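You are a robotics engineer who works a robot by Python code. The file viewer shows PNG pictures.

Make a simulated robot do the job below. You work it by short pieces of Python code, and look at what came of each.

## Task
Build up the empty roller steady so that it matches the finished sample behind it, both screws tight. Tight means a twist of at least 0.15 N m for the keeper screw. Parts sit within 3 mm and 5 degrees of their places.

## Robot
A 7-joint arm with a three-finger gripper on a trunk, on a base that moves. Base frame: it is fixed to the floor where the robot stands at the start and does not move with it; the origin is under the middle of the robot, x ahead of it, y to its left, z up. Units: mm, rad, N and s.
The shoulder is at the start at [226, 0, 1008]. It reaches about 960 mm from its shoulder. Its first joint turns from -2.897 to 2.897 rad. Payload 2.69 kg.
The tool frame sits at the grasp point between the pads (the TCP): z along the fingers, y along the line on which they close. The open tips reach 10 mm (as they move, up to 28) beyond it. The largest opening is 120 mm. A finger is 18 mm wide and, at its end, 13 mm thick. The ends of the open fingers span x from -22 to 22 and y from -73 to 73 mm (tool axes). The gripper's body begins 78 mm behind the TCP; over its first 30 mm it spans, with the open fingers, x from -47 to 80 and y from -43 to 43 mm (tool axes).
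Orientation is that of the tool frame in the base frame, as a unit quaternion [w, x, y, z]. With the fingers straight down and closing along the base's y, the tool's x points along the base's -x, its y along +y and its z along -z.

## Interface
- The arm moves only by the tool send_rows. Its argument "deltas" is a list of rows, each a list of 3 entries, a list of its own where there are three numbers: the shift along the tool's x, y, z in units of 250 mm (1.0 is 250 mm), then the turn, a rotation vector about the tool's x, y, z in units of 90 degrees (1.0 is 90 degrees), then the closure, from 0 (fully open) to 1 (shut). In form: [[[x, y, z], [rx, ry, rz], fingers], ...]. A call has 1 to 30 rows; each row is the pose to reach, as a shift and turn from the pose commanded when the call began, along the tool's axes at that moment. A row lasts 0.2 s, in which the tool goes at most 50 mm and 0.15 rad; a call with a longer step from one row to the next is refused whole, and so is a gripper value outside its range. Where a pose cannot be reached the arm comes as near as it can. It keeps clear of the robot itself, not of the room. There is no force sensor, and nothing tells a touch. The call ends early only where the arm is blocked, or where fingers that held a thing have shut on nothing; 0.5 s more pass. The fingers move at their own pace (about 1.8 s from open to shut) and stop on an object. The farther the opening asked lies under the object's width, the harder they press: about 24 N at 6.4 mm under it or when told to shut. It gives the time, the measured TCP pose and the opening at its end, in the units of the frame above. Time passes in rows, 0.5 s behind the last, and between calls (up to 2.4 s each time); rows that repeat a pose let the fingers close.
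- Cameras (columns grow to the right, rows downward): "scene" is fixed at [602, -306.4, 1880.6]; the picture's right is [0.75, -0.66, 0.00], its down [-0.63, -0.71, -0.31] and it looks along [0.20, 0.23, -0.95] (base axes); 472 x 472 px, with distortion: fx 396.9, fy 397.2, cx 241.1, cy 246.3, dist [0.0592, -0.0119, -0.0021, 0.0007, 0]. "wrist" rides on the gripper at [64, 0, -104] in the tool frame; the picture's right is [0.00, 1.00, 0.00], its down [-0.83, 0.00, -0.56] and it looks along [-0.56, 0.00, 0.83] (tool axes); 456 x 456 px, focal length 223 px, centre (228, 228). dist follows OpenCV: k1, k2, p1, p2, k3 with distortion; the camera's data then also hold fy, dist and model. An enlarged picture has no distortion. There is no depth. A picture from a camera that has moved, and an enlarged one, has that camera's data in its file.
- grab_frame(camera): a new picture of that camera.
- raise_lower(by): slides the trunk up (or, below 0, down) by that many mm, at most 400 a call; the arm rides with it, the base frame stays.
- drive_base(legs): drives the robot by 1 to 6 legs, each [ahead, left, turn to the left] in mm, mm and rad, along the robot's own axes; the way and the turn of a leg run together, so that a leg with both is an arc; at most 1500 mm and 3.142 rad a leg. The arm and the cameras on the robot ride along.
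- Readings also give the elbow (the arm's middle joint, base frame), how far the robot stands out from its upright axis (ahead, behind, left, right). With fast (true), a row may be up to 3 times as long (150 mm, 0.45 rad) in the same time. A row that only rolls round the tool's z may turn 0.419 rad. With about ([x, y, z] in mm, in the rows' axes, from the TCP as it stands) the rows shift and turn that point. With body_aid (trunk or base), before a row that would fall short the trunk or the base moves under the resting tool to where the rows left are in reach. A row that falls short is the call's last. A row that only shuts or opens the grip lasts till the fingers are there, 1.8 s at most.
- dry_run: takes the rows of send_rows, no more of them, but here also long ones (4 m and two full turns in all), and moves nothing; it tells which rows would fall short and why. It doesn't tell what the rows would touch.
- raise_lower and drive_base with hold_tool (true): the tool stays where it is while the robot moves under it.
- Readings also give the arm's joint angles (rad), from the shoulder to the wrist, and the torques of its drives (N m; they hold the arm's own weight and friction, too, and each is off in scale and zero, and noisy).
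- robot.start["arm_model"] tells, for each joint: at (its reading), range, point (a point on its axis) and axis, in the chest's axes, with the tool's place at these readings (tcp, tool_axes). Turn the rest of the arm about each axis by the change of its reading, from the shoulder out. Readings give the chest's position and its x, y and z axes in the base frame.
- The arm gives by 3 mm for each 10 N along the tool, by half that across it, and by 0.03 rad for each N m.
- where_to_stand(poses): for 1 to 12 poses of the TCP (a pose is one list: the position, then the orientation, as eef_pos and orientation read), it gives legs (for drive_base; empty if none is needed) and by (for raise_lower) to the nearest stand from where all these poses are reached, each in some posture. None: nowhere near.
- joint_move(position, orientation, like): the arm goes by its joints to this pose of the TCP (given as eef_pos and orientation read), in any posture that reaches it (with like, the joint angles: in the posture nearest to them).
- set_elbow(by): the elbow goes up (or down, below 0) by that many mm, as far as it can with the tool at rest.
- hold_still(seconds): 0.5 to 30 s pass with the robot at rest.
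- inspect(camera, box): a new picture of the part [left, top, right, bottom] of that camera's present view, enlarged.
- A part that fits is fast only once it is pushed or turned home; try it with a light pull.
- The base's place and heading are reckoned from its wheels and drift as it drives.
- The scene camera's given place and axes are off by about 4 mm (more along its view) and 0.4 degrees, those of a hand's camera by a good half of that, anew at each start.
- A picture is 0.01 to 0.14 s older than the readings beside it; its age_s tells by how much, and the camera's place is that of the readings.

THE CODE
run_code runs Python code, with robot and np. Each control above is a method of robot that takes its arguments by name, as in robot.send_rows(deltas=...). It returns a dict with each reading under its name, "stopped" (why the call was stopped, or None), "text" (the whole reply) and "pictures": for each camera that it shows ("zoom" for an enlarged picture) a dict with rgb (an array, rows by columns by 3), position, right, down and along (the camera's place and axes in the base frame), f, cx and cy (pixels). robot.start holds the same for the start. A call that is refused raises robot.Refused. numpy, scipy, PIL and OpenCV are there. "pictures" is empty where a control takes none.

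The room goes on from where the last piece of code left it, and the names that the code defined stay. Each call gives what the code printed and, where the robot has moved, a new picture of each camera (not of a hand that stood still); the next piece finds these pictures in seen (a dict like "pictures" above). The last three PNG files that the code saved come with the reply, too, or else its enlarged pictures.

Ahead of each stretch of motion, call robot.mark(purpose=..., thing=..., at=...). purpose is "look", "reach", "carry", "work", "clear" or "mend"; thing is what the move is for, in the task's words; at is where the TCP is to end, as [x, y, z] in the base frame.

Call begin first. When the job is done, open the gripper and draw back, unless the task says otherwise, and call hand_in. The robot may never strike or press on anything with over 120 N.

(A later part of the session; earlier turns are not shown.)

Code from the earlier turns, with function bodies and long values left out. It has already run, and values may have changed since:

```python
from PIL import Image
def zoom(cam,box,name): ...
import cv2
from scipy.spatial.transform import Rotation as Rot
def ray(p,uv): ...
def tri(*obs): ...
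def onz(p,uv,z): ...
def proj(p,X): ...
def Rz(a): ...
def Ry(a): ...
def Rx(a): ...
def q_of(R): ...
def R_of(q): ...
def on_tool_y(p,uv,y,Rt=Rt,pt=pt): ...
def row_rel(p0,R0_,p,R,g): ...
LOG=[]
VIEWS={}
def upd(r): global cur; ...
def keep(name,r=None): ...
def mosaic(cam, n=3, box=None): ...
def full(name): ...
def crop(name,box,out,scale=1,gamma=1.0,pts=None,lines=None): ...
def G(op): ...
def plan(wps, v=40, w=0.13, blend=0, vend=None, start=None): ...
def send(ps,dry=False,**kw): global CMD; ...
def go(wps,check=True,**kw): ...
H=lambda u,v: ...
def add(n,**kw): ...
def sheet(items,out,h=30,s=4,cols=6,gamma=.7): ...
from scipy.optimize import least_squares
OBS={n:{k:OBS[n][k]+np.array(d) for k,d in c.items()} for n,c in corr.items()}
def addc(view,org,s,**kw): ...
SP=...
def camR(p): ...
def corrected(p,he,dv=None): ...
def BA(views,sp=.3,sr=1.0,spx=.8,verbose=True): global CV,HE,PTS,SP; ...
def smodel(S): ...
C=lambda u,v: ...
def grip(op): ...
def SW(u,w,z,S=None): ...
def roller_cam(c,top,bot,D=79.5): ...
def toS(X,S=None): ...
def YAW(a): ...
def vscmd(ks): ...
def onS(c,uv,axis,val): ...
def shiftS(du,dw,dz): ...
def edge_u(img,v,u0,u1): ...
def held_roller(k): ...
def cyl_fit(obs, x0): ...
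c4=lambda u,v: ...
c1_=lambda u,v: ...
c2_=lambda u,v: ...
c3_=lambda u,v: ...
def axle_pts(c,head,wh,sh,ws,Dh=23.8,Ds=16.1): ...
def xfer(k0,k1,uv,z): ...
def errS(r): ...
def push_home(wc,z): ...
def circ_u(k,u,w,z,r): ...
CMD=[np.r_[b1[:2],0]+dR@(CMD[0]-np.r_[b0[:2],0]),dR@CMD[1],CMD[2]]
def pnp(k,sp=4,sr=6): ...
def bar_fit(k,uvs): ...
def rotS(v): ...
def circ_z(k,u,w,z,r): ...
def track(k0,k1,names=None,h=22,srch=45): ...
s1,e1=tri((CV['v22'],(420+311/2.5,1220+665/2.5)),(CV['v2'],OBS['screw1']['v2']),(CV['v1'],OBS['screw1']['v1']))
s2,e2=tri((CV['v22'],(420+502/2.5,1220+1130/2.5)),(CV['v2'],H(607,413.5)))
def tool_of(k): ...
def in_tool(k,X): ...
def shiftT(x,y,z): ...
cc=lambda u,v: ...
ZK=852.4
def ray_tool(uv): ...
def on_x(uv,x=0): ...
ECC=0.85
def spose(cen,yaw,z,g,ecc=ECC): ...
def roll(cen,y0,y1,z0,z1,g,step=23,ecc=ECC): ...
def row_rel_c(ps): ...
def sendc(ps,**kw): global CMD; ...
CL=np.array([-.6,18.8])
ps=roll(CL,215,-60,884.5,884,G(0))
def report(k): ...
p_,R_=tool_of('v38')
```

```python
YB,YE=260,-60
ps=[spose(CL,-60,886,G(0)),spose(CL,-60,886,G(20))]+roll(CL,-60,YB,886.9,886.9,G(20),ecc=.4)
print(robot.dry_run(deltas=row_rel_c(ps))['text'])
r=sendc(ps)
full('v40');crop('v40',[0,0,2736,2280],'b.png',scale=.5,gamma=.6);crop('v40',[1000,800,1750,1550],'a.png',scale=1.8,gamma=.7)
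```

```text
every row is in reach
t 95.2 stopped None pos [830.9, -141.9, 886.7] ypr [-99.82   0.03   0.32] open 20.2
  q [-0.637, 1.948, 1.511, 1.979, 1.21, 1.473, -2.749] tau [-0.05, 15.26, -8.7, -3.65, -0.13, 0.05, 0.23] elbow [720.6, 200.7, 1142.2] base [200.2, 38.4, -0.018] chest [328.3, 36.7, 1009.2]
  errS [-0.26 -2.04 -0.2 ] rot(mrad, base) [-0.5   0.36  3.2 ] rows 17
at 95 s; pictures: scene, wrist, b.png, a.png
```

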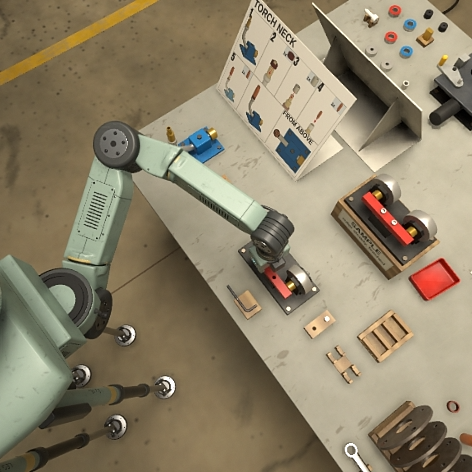

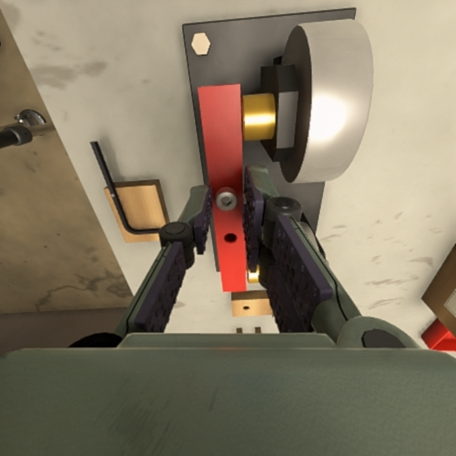

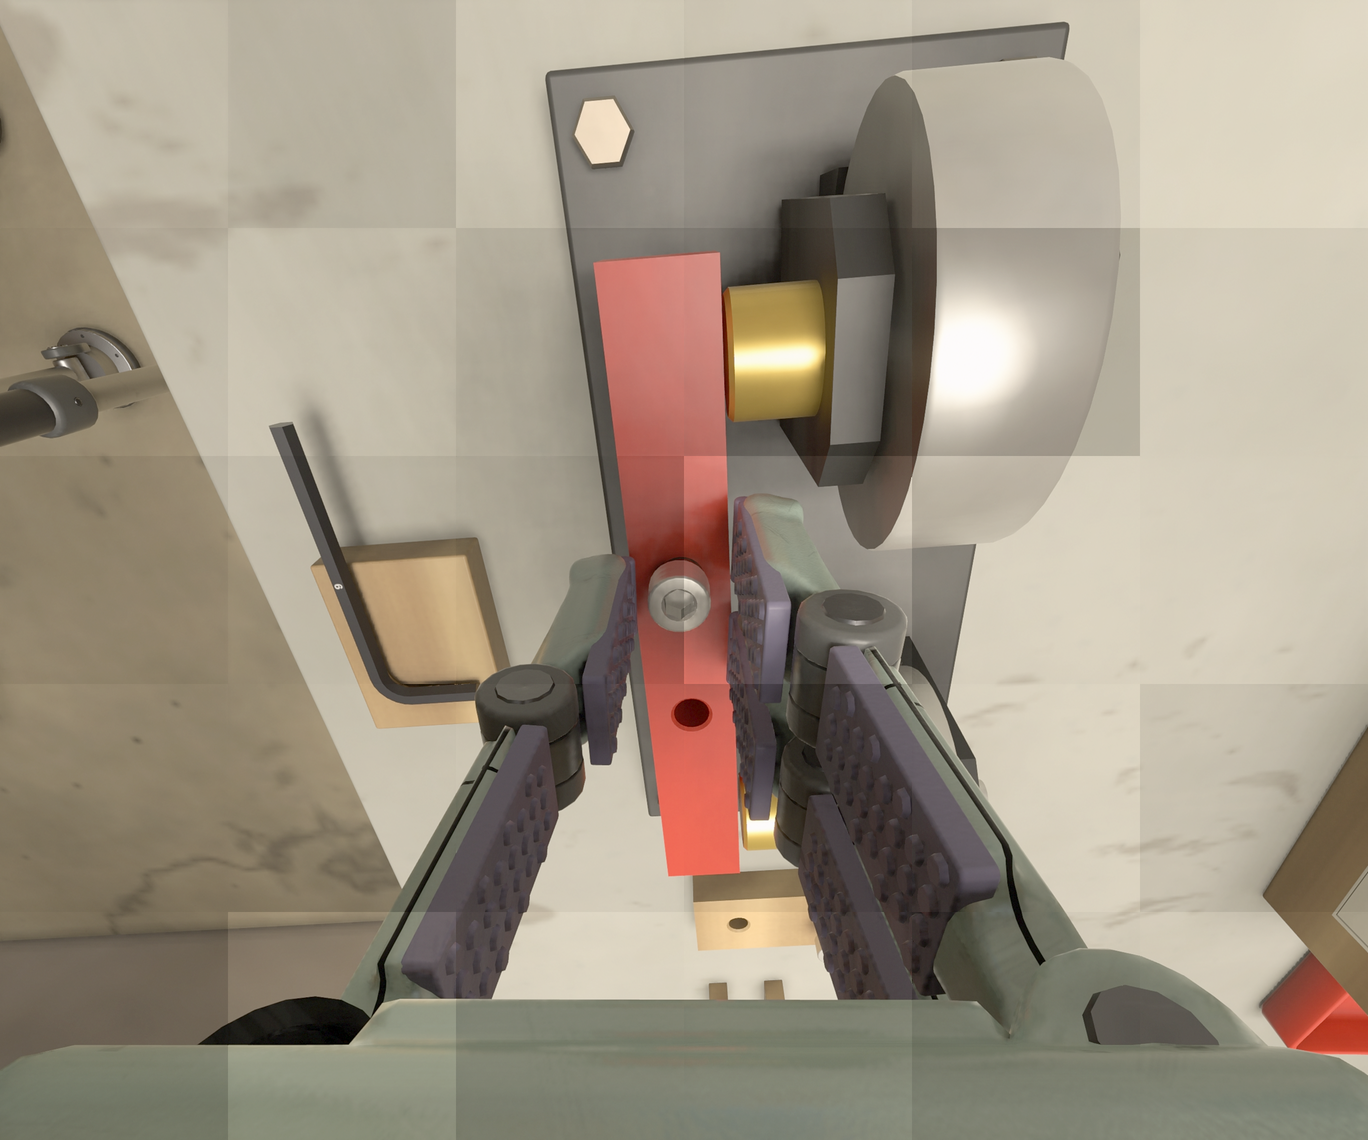

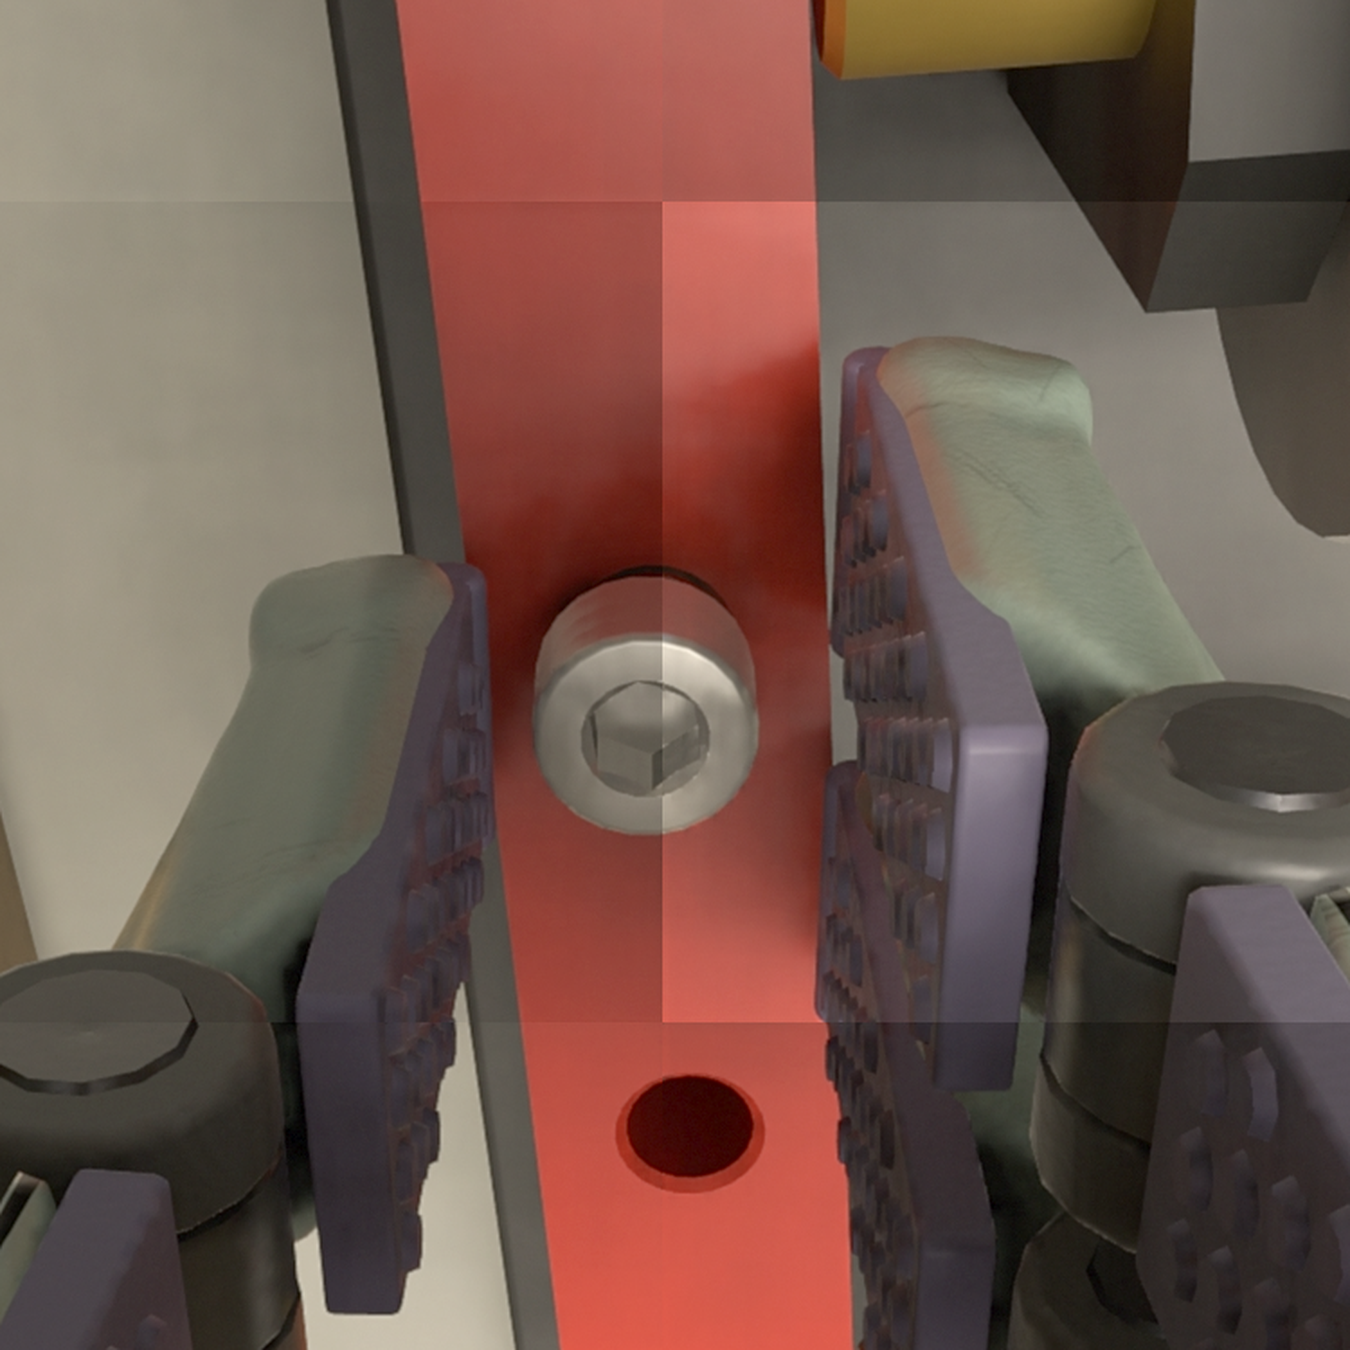

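```python
for n,uv in dict(boltNL=(602.5,131.5),L1ob=(782,200),L1os=(833,197),L2os=(885,194),L1ot=(836,279),L2ot=(894,274),L1it=(830.3,445),L2it=(878,441),L1is=(819,486.3),L2is=(863,483.5),keydot=(338.5,586.5),sbNR=(697,950),sbNL=(694,902)).items(): add(n,v40=uv)
add('barNL',v40=(594,263));add('barFL',v40=(720,254));add('barNR',v40=(668,876));add('barFR',v40=(739.5,872.5))
pnp('v40');report('v40')
sheet([(n,'v40') for n in OBS if 'v40' in OBS[n]],'a.png')
```

```text
v40 pnp rms 1.82 dv [ 0.63 -0.09  0.93  2.16  1.33 -3.23] worst [('L1os', array([-6.3,  1.9])), ('L1ot', array([ 4.1, -0.7])), ('L2it', array([ 3.2, -0.1]))]
   cam vs cmd [  63.91    1.24 -104.94] [ 10.53 999.94  -0.58] [-557.05    6.34  830.45]
v40 tool [  0.71  17.29 887.8 ] cmd [ -1.    18.83 886.9 ] axis [   6.6     1.3  -999.98]
at 95 s; pictures: a.png
```

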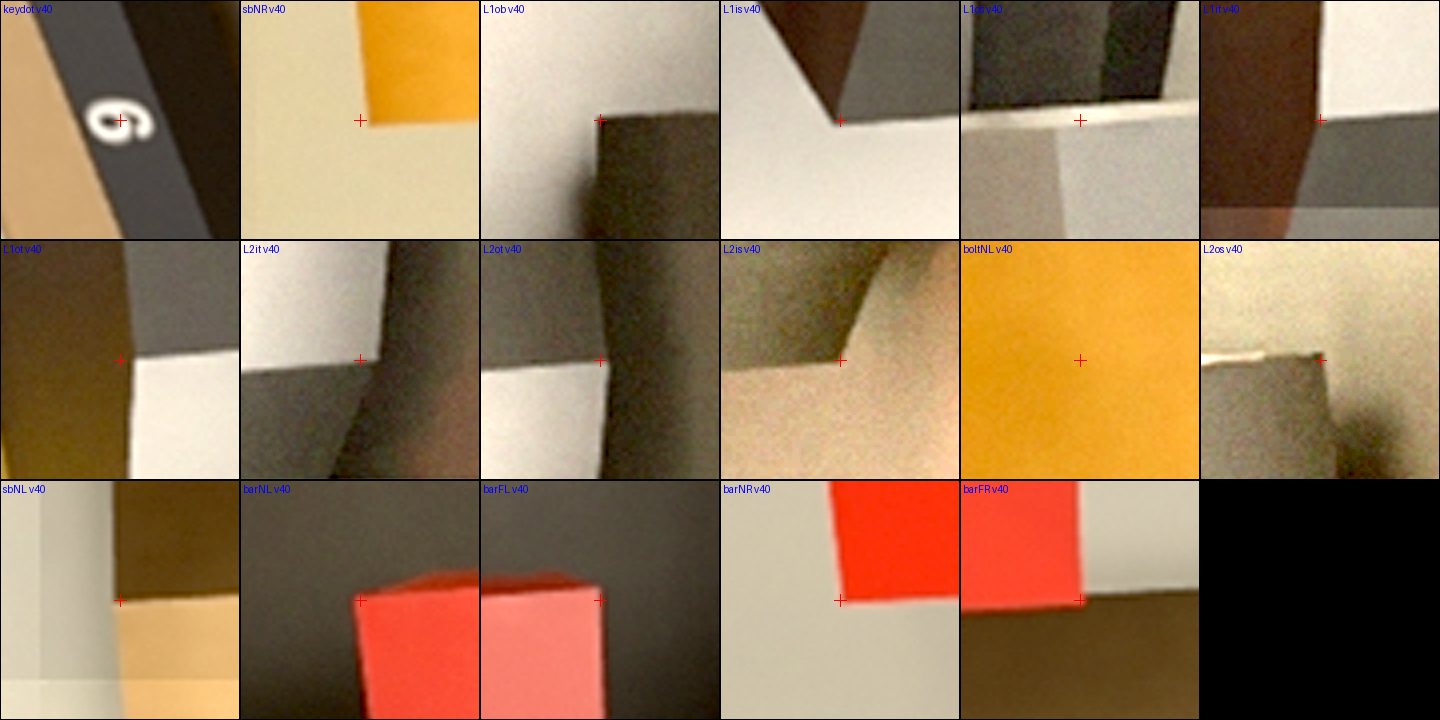

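```python
for n,d in dict(sbNR=(2,1.5),L1ob=(-.8,-.5),L1is=(-1.5,1),L1os=(-6,2),L1it=(-.5,.3),L1ot=(3.7,-.7),L2it=(4.5,0),L2ot=(2,.3),L2is=(0,.5),L2os=(.5,-1),sbNL=(-1.3,.3),barNL=(-1.2,-.7),barFL=(0,-3.3),barNR=(.7,.7),barFR=(.5,.7)).items(): OBS[n]['v40']=OBS[n]['v40']+d
pnp('v40');report('v40')
def bar_pose(k,extra={}):
    M=dict(barNL=(-11.05,80.59),barFL=(11.05,80.59),barNR=(-11.05,-80.59),barFR=(11.05,-80.59),barHR=(0,-SP['s']),barHL=(0,SP['s']))
    ns=[n for n in M if n in OBS and k in OBS[n]]
    f=lambda x:np.concatenate([proj(CV[k],SW(*(Rz(np.degrees(x[3]/1000))@np.r_[M[n],0]+x[:3])))-OBS[n][k] for n in ns])
    s=least_squares(f,[0,0,852.4,0]);print('bar',s.x,'rms',s.fun.std().round(2));return s.x
addc('v40',(1000,800),1.8,barHR=(690,1133.5))
bar_pose('v40')
def head_z(k,uv,w):
    o,d=ray(CV[k],uv);o=toS(o);d=Rz(-SP['yaw'])@d
    t=(np.array([0,w])-o[:2])@d[:2]/(d[:2]@d[:2]);return o+t*d
print('head',head_z('v40',cc(646,739),SP['s']),head_z('v39',cc(675,766),SP['s']),head_z('v38',cc(674.5,762),SP['s']))
```

```text
v40 pnp rms 0.58 dv [ 0.56 -0.17  1.06  2.26  1.52 -2.73] worst [('sbNR', array([-0.4, -1. ])), ('sbNL', array([1.1, 0.1])), ('L1ob', array([0.6, 0.8]))]
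   cam vs cmd [  63.91    1.18 -104.79] [ 10.22 999.95  -1.01] [-556.97    6.53  830.51]
v40 tool [  0.68  17.29 887.64] cmd [ -1.    18.83 886.9 ] axis [   7.05    1.37 -999.97]
bar [  0.44  -1.05 852.84  -3.09] rms 0.51
head [  0.14  18.94 867.39] [ -0.04  18.93 867.62] [ -0.09  19.05 868.59]
at 95 s; pictures: none, as the robot has not moved
```

```python
def cen_at(w,yaw):
    s=(yaw-YE)/(YB-YE);return np.array([-.3-1.1*s,w-.1+1.2*s])
def roll2(w,y0,y1,z0,z1,g,ecc=ECC,step=23,lift=0):
    T=abs(y1-y0)/step;n=1
    while True:
        ww=np.array([min(1,(k+1)/1.7,(n-k)/1.7) for k in range(n)])
        if ww.sum()>=T:break
        n+=1
    ss=np.cumsum(ww)/ww.sum()
    return [spose(cen_at(w,y0+(y1-y0)*s),y0+(y1-y0)*s,z0+(z1-z0)*s,g,ecc) for s in ss]
def find_head(k):
    im=VIEWS[k]['rgb'][1130:1320,1285:1450].astype(float)
    m=((im[...,1]>.8*im[...,0])&(im[...,1]>im[...,2])&(im[...,1]>45)).astype(np.uint8)
    m=cv2.morphologyEx(m,cv2.MORPH_OPEN,np.ones((5,5),np.uint8))
    n,lab,stt,_=cv2.connectedComponentsWithStats(m);i=1+np.argmax(stt[1:,4])
    ct=max(cv2.findContours((lab==i).astype(np.uint8),cv2.RETR_EXTERNAL,cv2.CHAIN_APPROX_NONE)[0],key=len)[:,0,:]
    vb=ct[:,1].max()+1;low=ct[(ct[:,1]>vb-35)&(ct[:,1]<vb-5)]
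    return np.array([1285+low[:,0].mean()+.5,1130+vb-53.5])
print(find_head('v40'),cc(646,739))
NV=[41]
def stroke(w,hz,ref,y0=None,y1=None):
    y0=YB if y0 is None else y0;y1=YE if y1 is None else y1
    adv=1.25*(y0-y1)/360;z=hz+20.6
    a=spose(cen_at(w,y0),y0,z,G(20))
    ps=([a] if np.linalg.norm(a[0]-CMD[0])>.6 else [])
    ps+=[((ps[-1] if ps else CMD)[0],CMD[1],G(0))]+roll2(w,y0,y1,z,z-adv-.5,G(0))
    r=sendc(ps)
    if r['stopped']: return None
    k='s%d'%NV[0];VIEWS[k]=robot.inspect(camera='wrist',box=[190,165,266,241])['pictures']['zoom']
    ps=[(CMD[0],CMD[1],G(20))]+roll2(w,y1,YB,z-adv-.5,z-adv,G(20))
    r=sendc(ps)
    k1='v%d'%NV[0];NV[0]+=1
    full(k1);track(ref,k1,[n for n in OBS if ref in OBS[n] and n!='boltNL']);track(ref,k1,['boltNL'],h=80) if ref in OBS['boltNL'] else None
    pnp(k1);report(k1);bar_pose(k1);h=head_z(k1,find_head(k1),w);print('HEAD',h)
    Image.fromarray(np.hstack([VIEWS[k]['rgb'],VIEWS[k1]['rgb'][990:1446,1140:1596]])).save('st%d.png'%NV[0])
    return h[2]
hz=stroke(SP['s'],867.4,'v40')
```

```text
[1359.28 1208.5 ] (1358.888888888889, 1210.5555555555557)
t 99.4 stopped None pos [830.7, -140.9, 886.5] ypr [-60.36   0.     0.  ] open 9.8
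  q [-0.595, 1.66, 1.33, 1.977, 1.391, 1.754, 2.773] tau [0.33, 16.73, -7.89, -2.63, 1.5, -0.81, 0.25] elbow [744.1, 204.2, 1048.2] base [200.2, 38.5, -0.018] chest [325.4, 37.7, 1008.1]
  errS [-0.55 -0.6   0.11] rot(mrad, base) [ 0.02  6.   -6.22] rows 17
t 103.5 stopped None pos [831.2, -138.9, 885.8] ypr [-100.14   -0.09    0.82] open 20.0
  q [-0.646, 1.909, 1.487, 1.99, 1.239, 1.503, -2.759] tau [-0.36, 15.02, -8.22, -2.84, 0.03, -0.16, 0.22] elbow [720.5, 203.0, 1133.6] base [200.2, 38.4, -0.018] chest [328.0, 37.2, 1009.2]
  errS [ 1.01 -0.32 -1.09] rot(mrad, base) [-4.04 -7.84 -2.45] rows 16
v41 pnp rms 2.12 dv [ 0.97  0.29 -0.39  2.04 -0.02 -3.11] worst [('L1os', array([3.6, 9.7])), ('L2os', array([-0.5, -1.5])), ('sbNL', array([1.2, 0.5]))]
   cam vs cmd [  65.53    0.88 -104.56] [  5.36 999.98  -3.69] [-558.6     6.06  829.41]
v41 tool [ -0.79  20.02 887.53] cmd [ -2.25  20.12 886.89] axis [   9.58   -0.78 -999.95]
bar [  0.5   -1.11 852.45  -2.83] rms 1.27
HEAD [  0.08  18.95 865.72]
at 104 s; pictures: scene, wrist, st42.png
```

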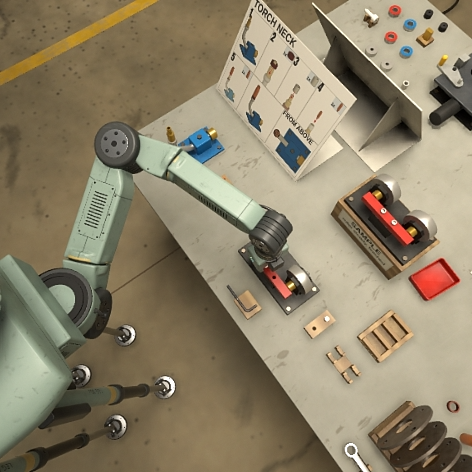

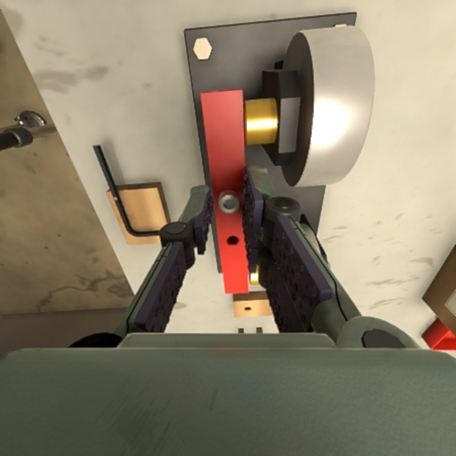

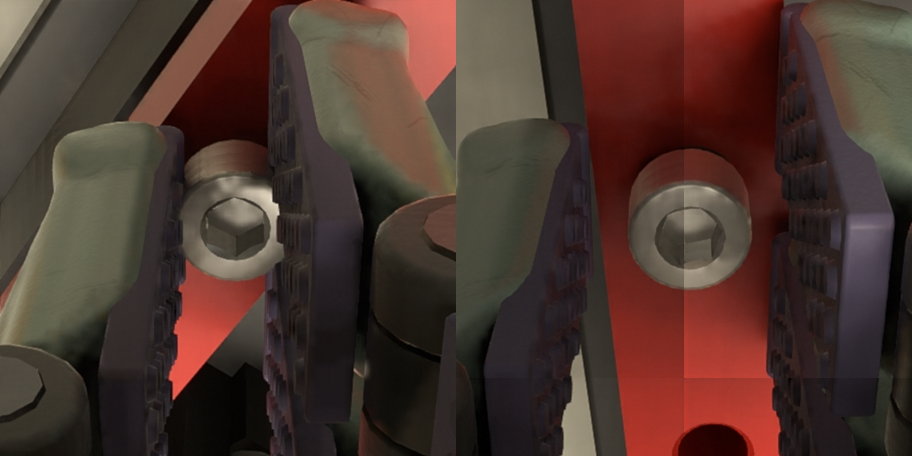

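```python
_fh=find_head
def find_head(k): return _fh(k)+[0,2]
OBS['L1os'].pop('v40');OBS['L2os'].pop('v40')
hz=866.2
for i in range(4):
    h=stroke(SP['s'],hz,'v40')
    if h is None or abs(h-(hz-1.11))>.8: print('unexpected',h,hz);break
    hz=(h+hz-1.11)/2
    if hz<862.2:break
print(hz)
```

```text
t 107.6 stopped None pos [830.0, -140.1, 883.7] ypr [-60.41   0.02   0.26] open 11.7
  q [-0.606, 1.695, 1.36, 1.983, 1.374, 1.712, 2.777] tau [0.16, 17.15, -10.3, -3.22, 1.27, -1.06, 0.21] elbow [740.4, 208.2, 1061.5] base [200.2, 38.5, -0.018] chest [327.7, 37.4, 1009.1]
  errS [-1.33  0.14 -1.49] rot(mrad, base) [ 2.49  2.27 -7.22] rows 16
t 111.5 stopped None pos [829.8, -138.4, 885.7] ypr [-99.98   0.2    0.47] open 19.7
  q [-0.646, 1.922, 1.497, 1.988, 1.23, 1.496, -2.758] tau [-0.34, 16.05, -8.53, -3.14, -0.13, -0.09, 0.21] elbow [719.7, 206.1, 1136.7] base [200.2, 38.4, -0.018] chest [328.1, 37.2, 1009.0]
  errS [-0.43  0.05  0.01] rot(mrad, base) [ 2.08 -2.7   0.39] rows 16
lost L1ot 0.9927122
lost L2ot 0.99007726
lost barNL 0.9804905
lost barFL 0.9943028
v42 pnp rms 0.62 dv [ 0.14  0.26  0.6   0.55 -0.06 -0.83] worst [('sbNL', array([1. , 0.4])), ('L1it', array([ 0.3, -1. ])), ('L1is', array([0.2, 0.9]))]
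   cam vs cmd [  65.58    1.08 -104.82] [  4.57 999.99  -1.92] [-554.31    4.13  832.3 ]
v42 tool [ -0.78  20.61 886.25] cmd [ -2.25  20.12 885.69] axis [   8.2     4.51 -999.96]
bar [  1.3   -6.51 847.58 -60.1 ] rms 12.74
HEAD [ -0.07  18.96 864.9 ]
t 115.5 stopped None pos [831.2, -140.0, 881.8] ypr [-60.26   0.19   0.55] open 11.6
  q [-0.592, 1.653, 1.332, 1.983, 1.405, 1.763, 2.763] tau [1.5, 16.52, -10.16, -2.08, 0.8, -1.58, 0.19] elbow [746.1, 203.5, 1049.5] base [200.3, 38.5, -0.018] chest [325.5, 37.9, 1008.8]
  errS [-0.14  0.35 -2.18] rot(mrad, base) [ 7.67 -0.73 -4.47] rows 16
t 119.3 stopped None pos [831.6, -139.8, 881.7] ypr [-100.07   -0.13    0.34] open 19.6
  q [-0.642, 1.951, 1.52, 1.983, 1.206, 1.463, -2.744] tau [-0.08, 15.16, -8.65, -3.53, -0.15, -0.11, 0.21] elbow [717.3, 204.5, 1141.6] base [200.2, 38.4, -0.018] chest [325.6, 37.6, 1008.6]
  errS [ 1.49 -1.18 -2.78] rot(mrad, base) [-3.31  0.61 -1.16] rows 16
v43 pnp rms 0.54 dv [ 0.35 -1.31 -0.23  3.4   0.7  -1.99] worst [('sbNL', array([1. , 0.3])), ('L1ot', array([ 0.9, -0.3])), ('sbNR', array([-0.3, -0.9]))]
   cam vs cmd [  64.05    2.16 -104.23] [  4.98 999.99   1.42] [-556.92    1.6   830.57]
v43 tool [ -0.17  18.7  884.66] cmd [ -2.25  20.12 884.48] axis [   4.64    1.66 -999.99]
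bar [ -1.04  -1.13 852.73 -23.43] rms 12.89
HEAD [  0.1   18.95 864.05]
t 123.4 stopped None pos [830.4, -140.8, 881.7] ypr [-60.41  -0.2    0.12] open 11.1
  q [-0.602, 1.667, 1.346, 1.984, 1.393, 1.735, 2.773] tau [-0.85, 17.18, -9.71, -2.86, 1.32, -0.41, 0.23] elbow [744.6, 205.6, 1050.8] base [200.2, 38.4, -0.018] chest [325.3, 37.5, 1009.2]
  errS [-0.86 -0.52 -1.25] rot(mrad, base) [-1.98  2.54 -7.23] rows 16
t 127.2 stopped None pos [829.7, -138.6, 882.2] ypr [-99.98   0.28   0.38] open 20.1
  q [-0.642, 1.927, 1.504, 1.986, 1.227, 1.487, -2.752] tau [0.1, 15.39, -8.72, -3.36, -0.06, -0.07, 0.23] elbow [721.0, 204.4, 1136.8] base [200.2, 38.4, -0.018] chest [325.6, 37.5, 1009.1]
  errS [-0.51 -0.16 -1.25] rot(mrad, base) [ 3.61 -1.41  0.39] rows 16
v44 pnp rms 0.57 dv [-0.22  0.18  1.34  2.29  0.08 -0.59] worst [('sbNL', array([1.1, 0.2])), ('L1is', array([-0.,  1.])), ('L1ob', array([0.9, 0.1]))]
   cam vs cmd [  65.02    1.77 -105.59] [  3.94 999.99  -0.55] [-554.48    2.64  832.19]
v44 tool [ -0.32  19.99 884.8 ] cmd [ -2.25  20.12 883.45] axis [   6.83    4.43 -999.97]
bar [ -0.96  -1.26 852.63  -9.52] rms 12.54
HEAD [  0.12  18.95 862.53]
t 131.3 stopped None pos [830.5, -141.0, 883.6] ypr [-60.26  -0.3    0.17] open 11.1
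  q [-0.599, 1.656, 1.335, 1.984, 1.4, 1.747, 2.772] tau [1.08, 15.86, -7.26, -1.98, 1.15, -0.92, 0.29] elbow [744.3, 202.7, 1048.7] base [200.3, 38.5, -0.018] chest [325.4, 37.3, 1009.0]
  errS [-0.74 -0.71  1.92] rot(mrad, base) [-2.99  0.8  -4.5 ] rows 16
t 135.1 stopped None pos [830.5, -138.4, 881.9] ypr [-99.65   0.05   0.65] open 20.7
  q [-0.646, 1.977, 1.538, 1.991, 1.196, 1.436, -2.745] tau [0.33, 14.5, -7.62, -2.53, -0.17, -0.44, 0.14] elbow [714.3, 201.7, 1152.4] base [200.2, 38.4, -0.018] chest [327.1, 37.8, 1008.5]
  errS [ 0.27  0.11 -0.28] rot(mrad, base) [-1.   -5.27  6.02] rows 16
v45 pnp rms 0.59 dv [ 1.66 -0.08  0.09  1.54 -0.44 -0.78] worst [('sbNL', array([1. , 0.2])), ('L2is', array([-0.8,  0.6])), ('L1ob', array([1. , 0.2]))]
   cam vs cmd [  64.98    0.45 -105.58] [  9.74 999.95  -2.58] [-554.71    7.55  832.01]
v45 tool [ -1.06  19.98 883.53] cmd [ -2.25  20.12 882.18] axis [   8.8     3.96 -999.95]
bar [ -0.9   -1.26 852.63  -8.79] rms 12.2
HEAD [ -0.01  18.95 861.85]
861.7173461822773
at 135 s; pictures: scene, wrist, st44.png, st45.png, st46.png
```

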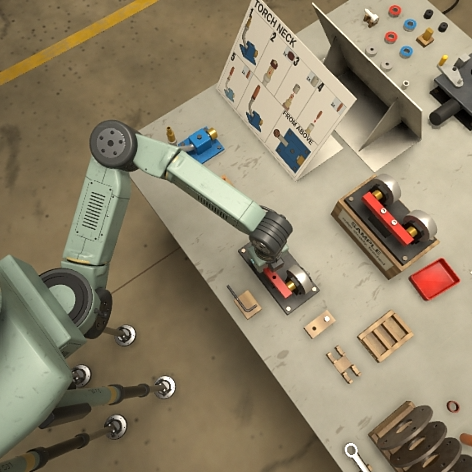

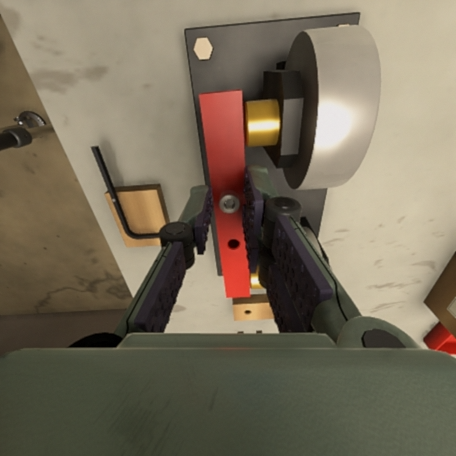

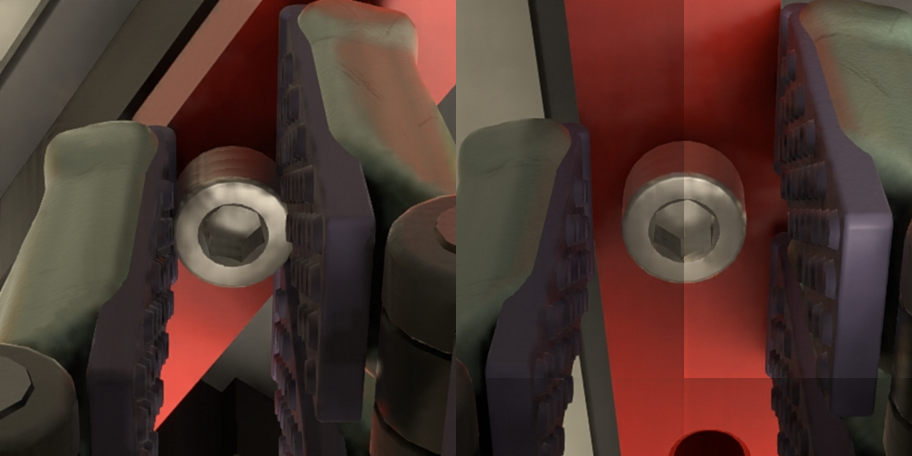

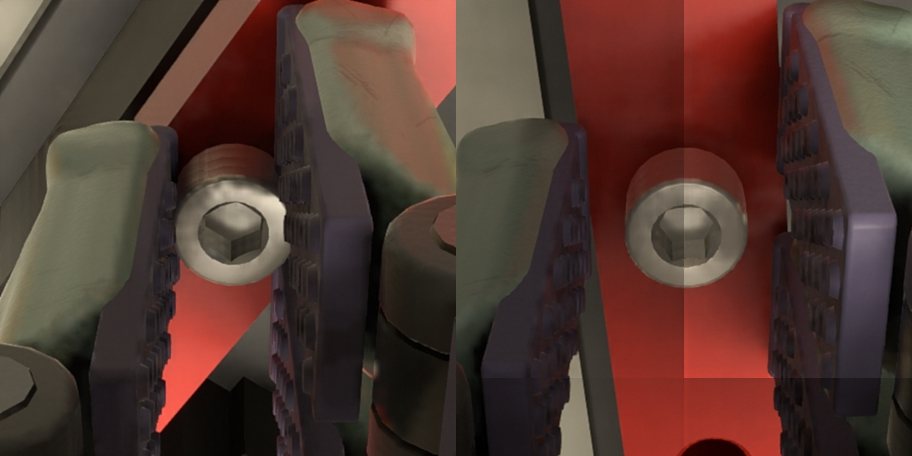

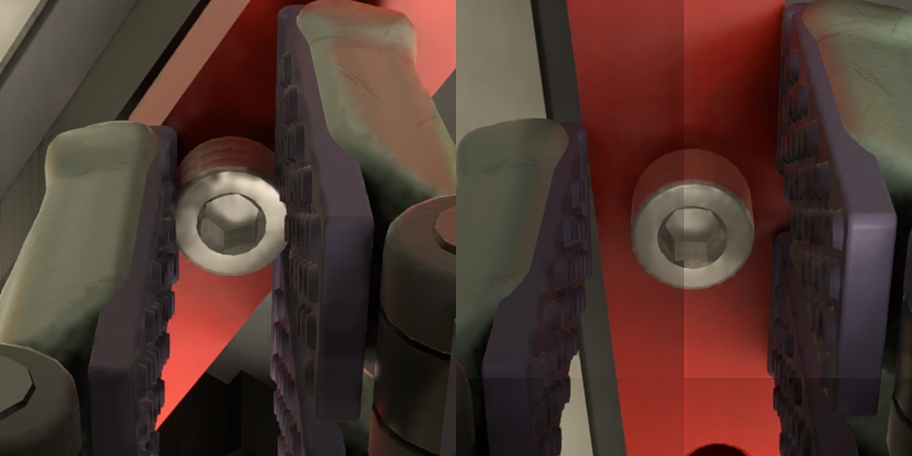

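```python
def headcrop(k):
    im=VIEWS[k]['rgb'];im=im[990:1446,1140:1596] if im.shape[0]>456 else im
    return cv2.resize((255*(im[130:310,150:320]/255.)**.7).astype(np.uint8),None,fx=2.7,fy=2.7,interpolation=cv2.INTER_CUBIC)
Image.fromarray(np.vstack([np.hstack([headcrop(k) for k in ks]) for ks in (['v42','s43','v43'],['s44','v44','s45'],['v45','v45','v45'])])).save('a.png')
crop('v45',[900,400,2000,1950],'b.png',scale=.9,gamma=.6)
for k in ['v42','v43','v44','v45']:
    OBS['barHR'].pop(k,None);bar_pose(k)
OBS['barHR'].pop('v40')
print([l['joint torques'][6] for l in LOG])
```

```text
bar [ -3.72 -81.78 786.37 -36.57] rms 0.0
bar [ -1.53  -1.12 852.68 -27.35] rms 13.19
bar [ -1.43  -1.25 852.59 -13.32] rms 12.84
bar [ -1.36  -1.25 852.58 -12.5 ] rms 12.47
[0.2, 0.15, 0.16, 0.22, 0.2, 0.15, 0.15, 0.18, 0.17, 0.2, 0.15, 0.16, 0.24, 0.2, 0.18, 0.13, 0.19, 0.22, 0.12, 0.28, 0.21, 0.21, 0.23, 0.16, 0.11, 0.3, 0.28, 0.28, 0.19, 0.15, 0.16, 0.16, 0.2, 0.13, 0.2, 0.14, 0.16, 0.14, 0.14, 0.18, 0.14, 0.16, 0.16, 0.22, 0.23, 0.25, 0.22, 0.21, 0.21, 0.19, 0.21, 0.23, 0.23, 0.29, 0.14]
at 135 s; pictures: a.png, b.png
```

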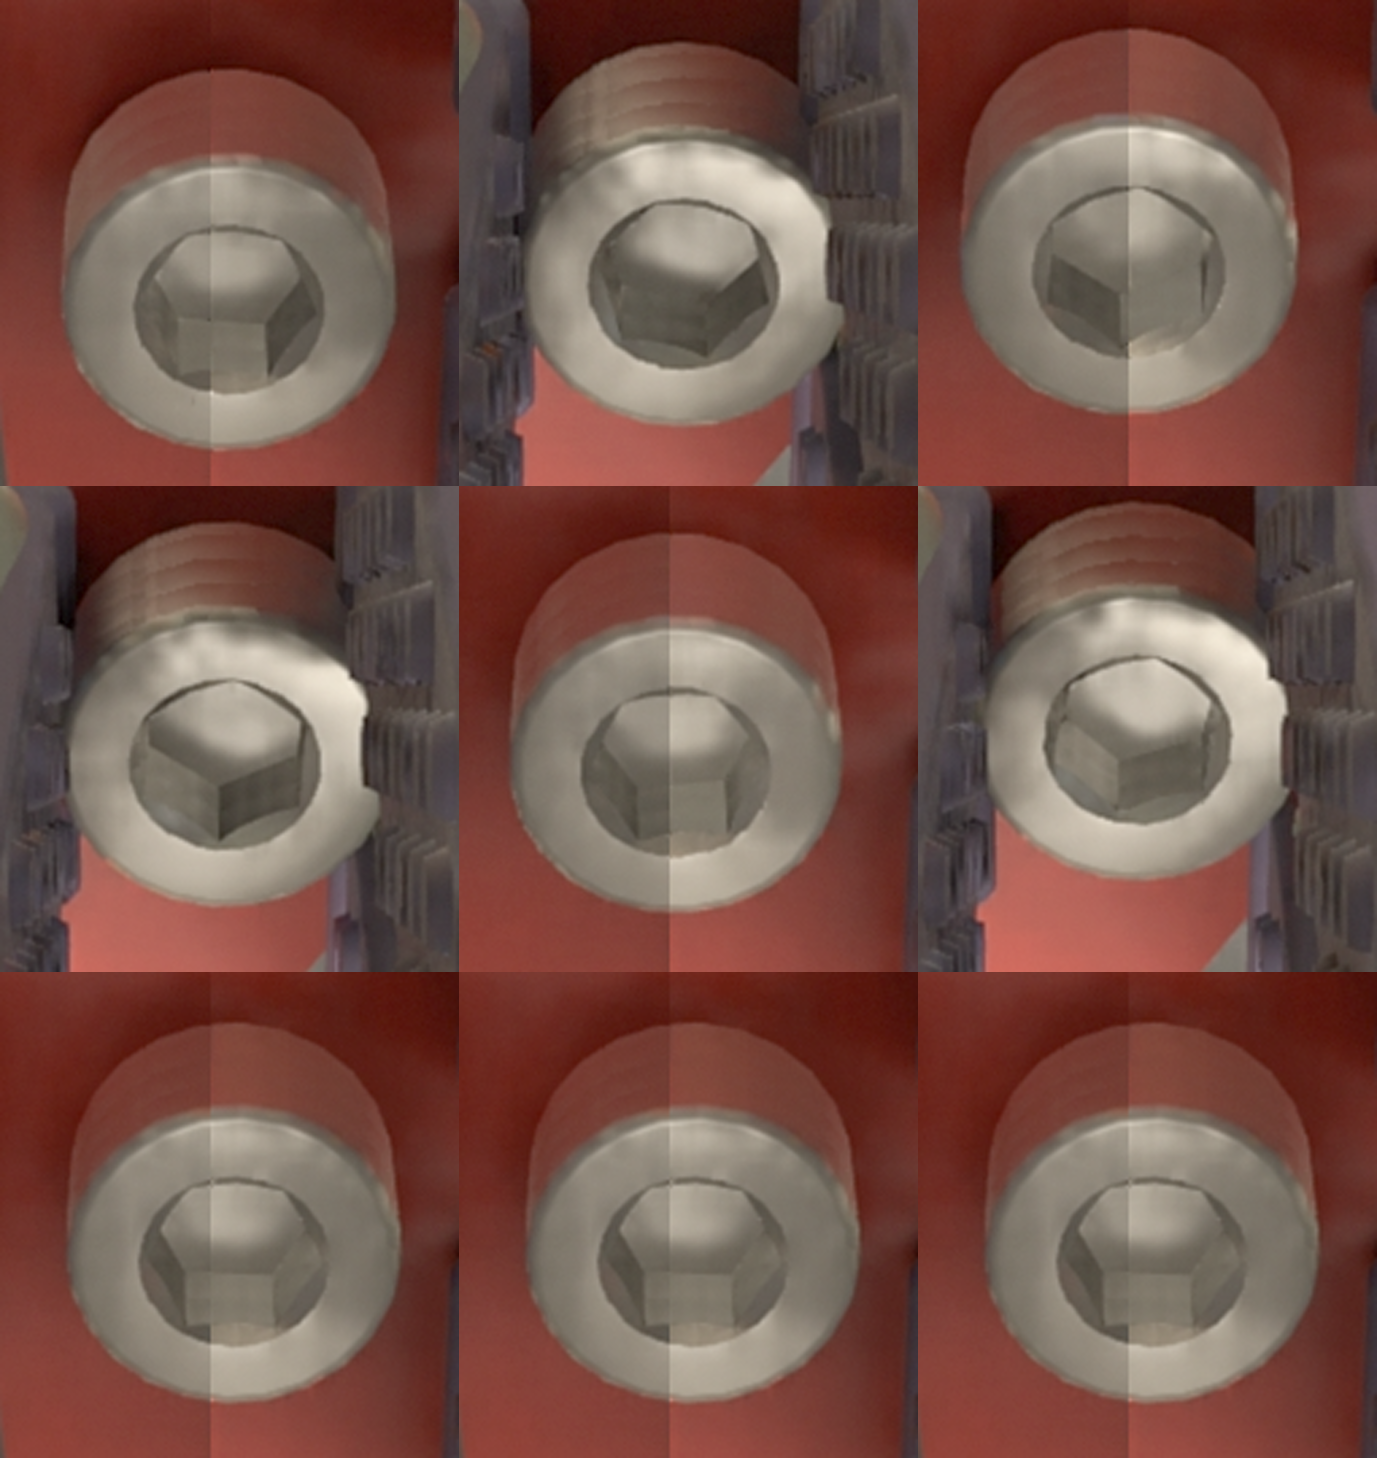

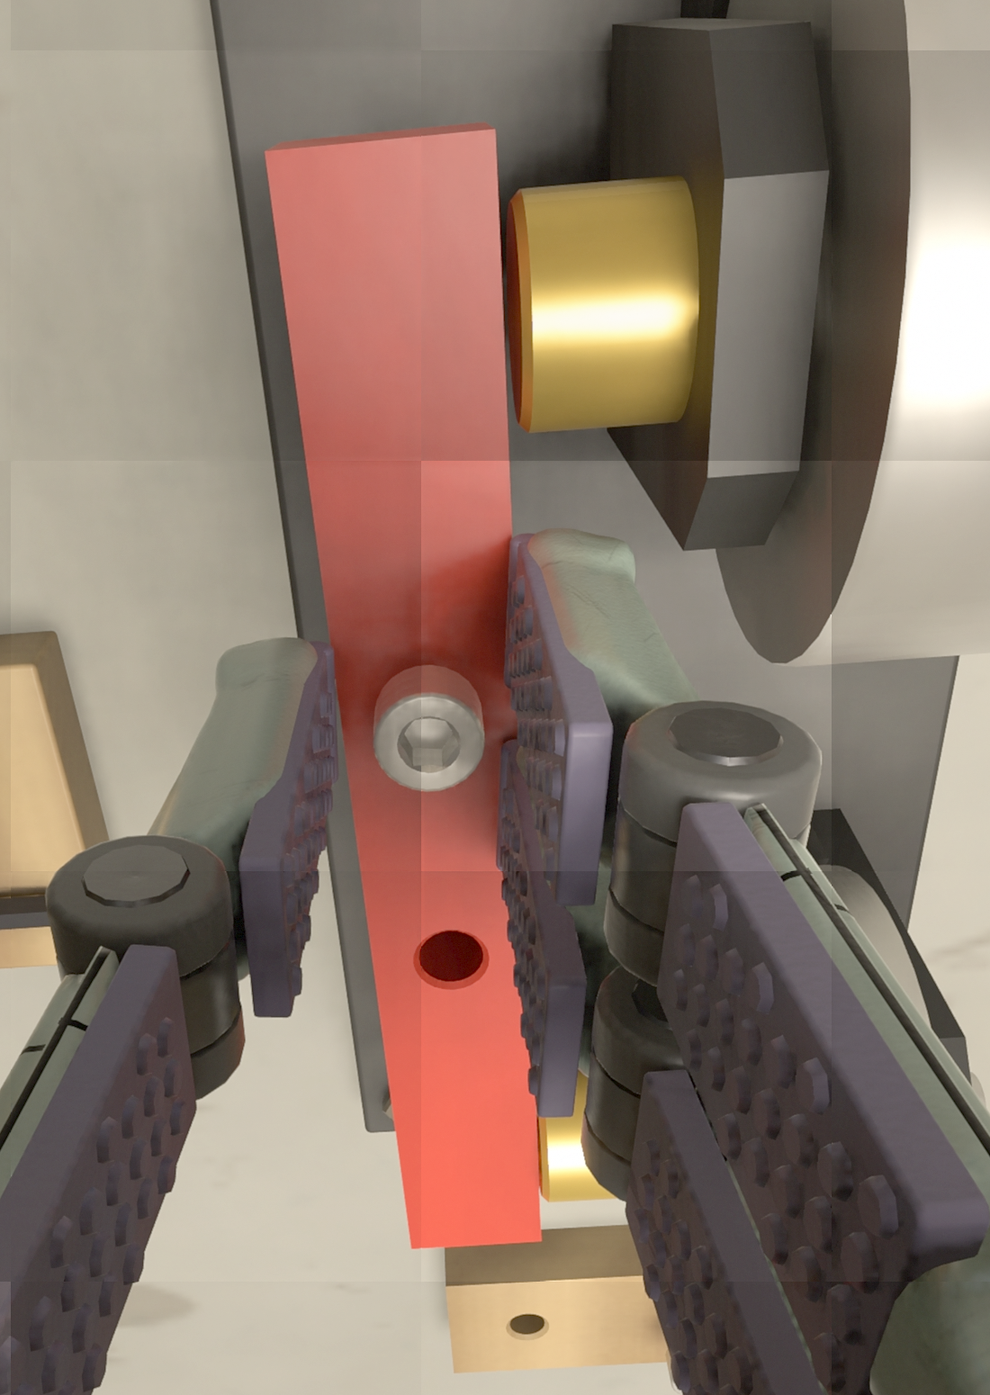

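```python
addc('v45',(900,400),.9,barNL=(265,151),barFL=(495,129),barNR=(412,1249),barFR=(541,1242),barHR=(451,960))
bar_pose('v45');print(toS(onz(CV['v45'],OBS['barHR']['v45'],852.7)))
pnp('v36');print('v36 bar',toS(onz(CV['v36'],OBS['barNL']['v36']+[-.5,1.5],852.7)),toS(onz(CV['v36'],OBS['barFL']['v36']+[.5,-3],852.7)),toS(onz(CV['v36'],cc(656,519),852.7)))
k='v45'
crop(k,[1290,1110,1470,1310],'a.png',scale=5,gamma=.6,lines=[circ_z(k,0,SP['s'],852.7,6.5)[3:28],circ_z(k,0,SP['s'],861.85,3.75)])
# head height from the side view in the rack
k='v22';u,w,z=toS(s1)
crop(k,[480,1360,660,1540],'b.png',scale=5,gamma=.7,lines=[circ_z(k,u,w,z-8,6.5),circ_z(k,u,w,z,3.75)])
```

```text
bar [  0.52  -1.19 852.86  11.04] rms 0.46
[  0.69 -20.37 852.7 ]
v36 pnp rms 1.49 dv [ 0.06 -0.57 -0.49 -0.56  2.34 -0.99] worst [('sbNR', array([-4.1, -0.7])), ('L1is', array([-3.2,  1.7])), ('L1it', array([-1.5, -2.6]))]
   cam vs cmd [  67.07    1.09 -105.09] [  2.49 999.99   2.5 ] [-561.25   -0.67  827.64]
v36 bar [-10.98  79.76 852.7 ] [ 11.21  79.74 852.7 ] [  0.12  18.31 852.7 ]
at 135 s; pictures: a.png, b.png
```

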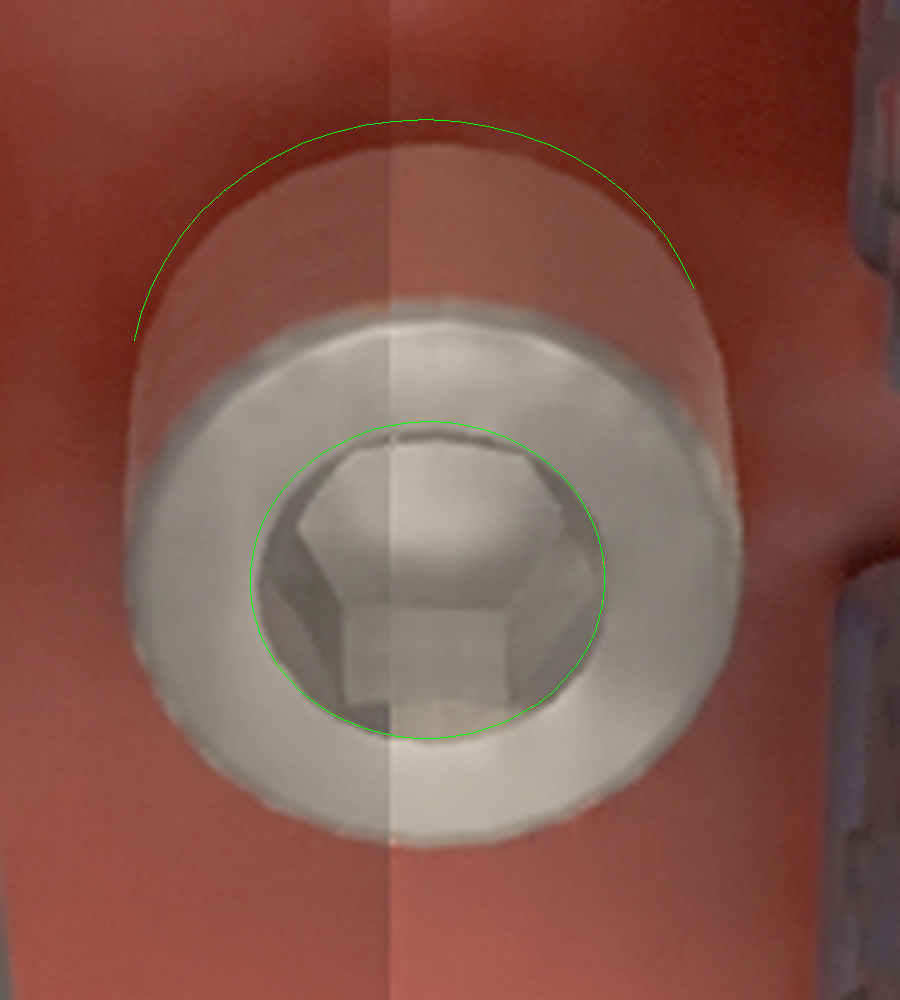

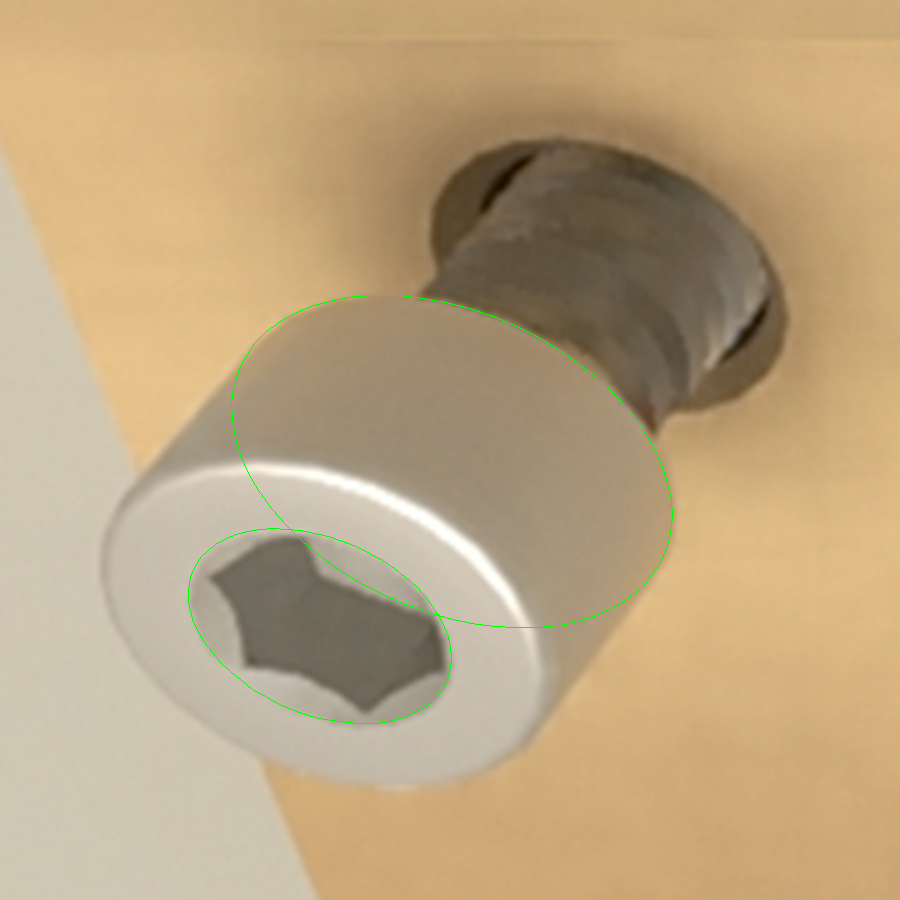

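```python
pS=s2+[-1.3,.8,20.8]
robot.mark(purpose='reach',thing='second keeper screw',at=list(map(float,pS)))
r=go([(shiftS(0,0,25),YAW(260),G(20),16),(SW(-10,-40,925),YAW(255),G(26)),(SW(0,-120,925),YAW(245),G(30)),(pS+[0,0,55],YAW(235),G(30),30),(pS,YAW(235),G(30),18)],blend=20,w=.145)
full('v50');crop('v50',[0,0,2736,2280],'b.png',scale=.5,gamma=.7);crop('v50',[1000,800,1750,1550],'a.png',scale=1.8,gamma=.7)
```

```text
t 138.2 stopped None pos [865.9, -347.1, 834.0] ypr [-125.07    0.3     0.41] open 29.5
  q [-0.026, 1.791, 1.66, 1.457, 1.353, 1.508, -2.389] tau [-0.44, 21.47, -9.21, -2.05, 0.07, -0.15, 0.16] elbow [778.7, 4.0, 1085.9] base [200.2, 38.4, -0.018] chest [327.3, 37.8, 1008.7]
  err pos [ 1.88 -0.3  -1.18] rot(mrad, base) [ 0.15 -2.95 -1.32] rows 13
at 138 s; pictures: scene, wrist, b.png, a.png
```

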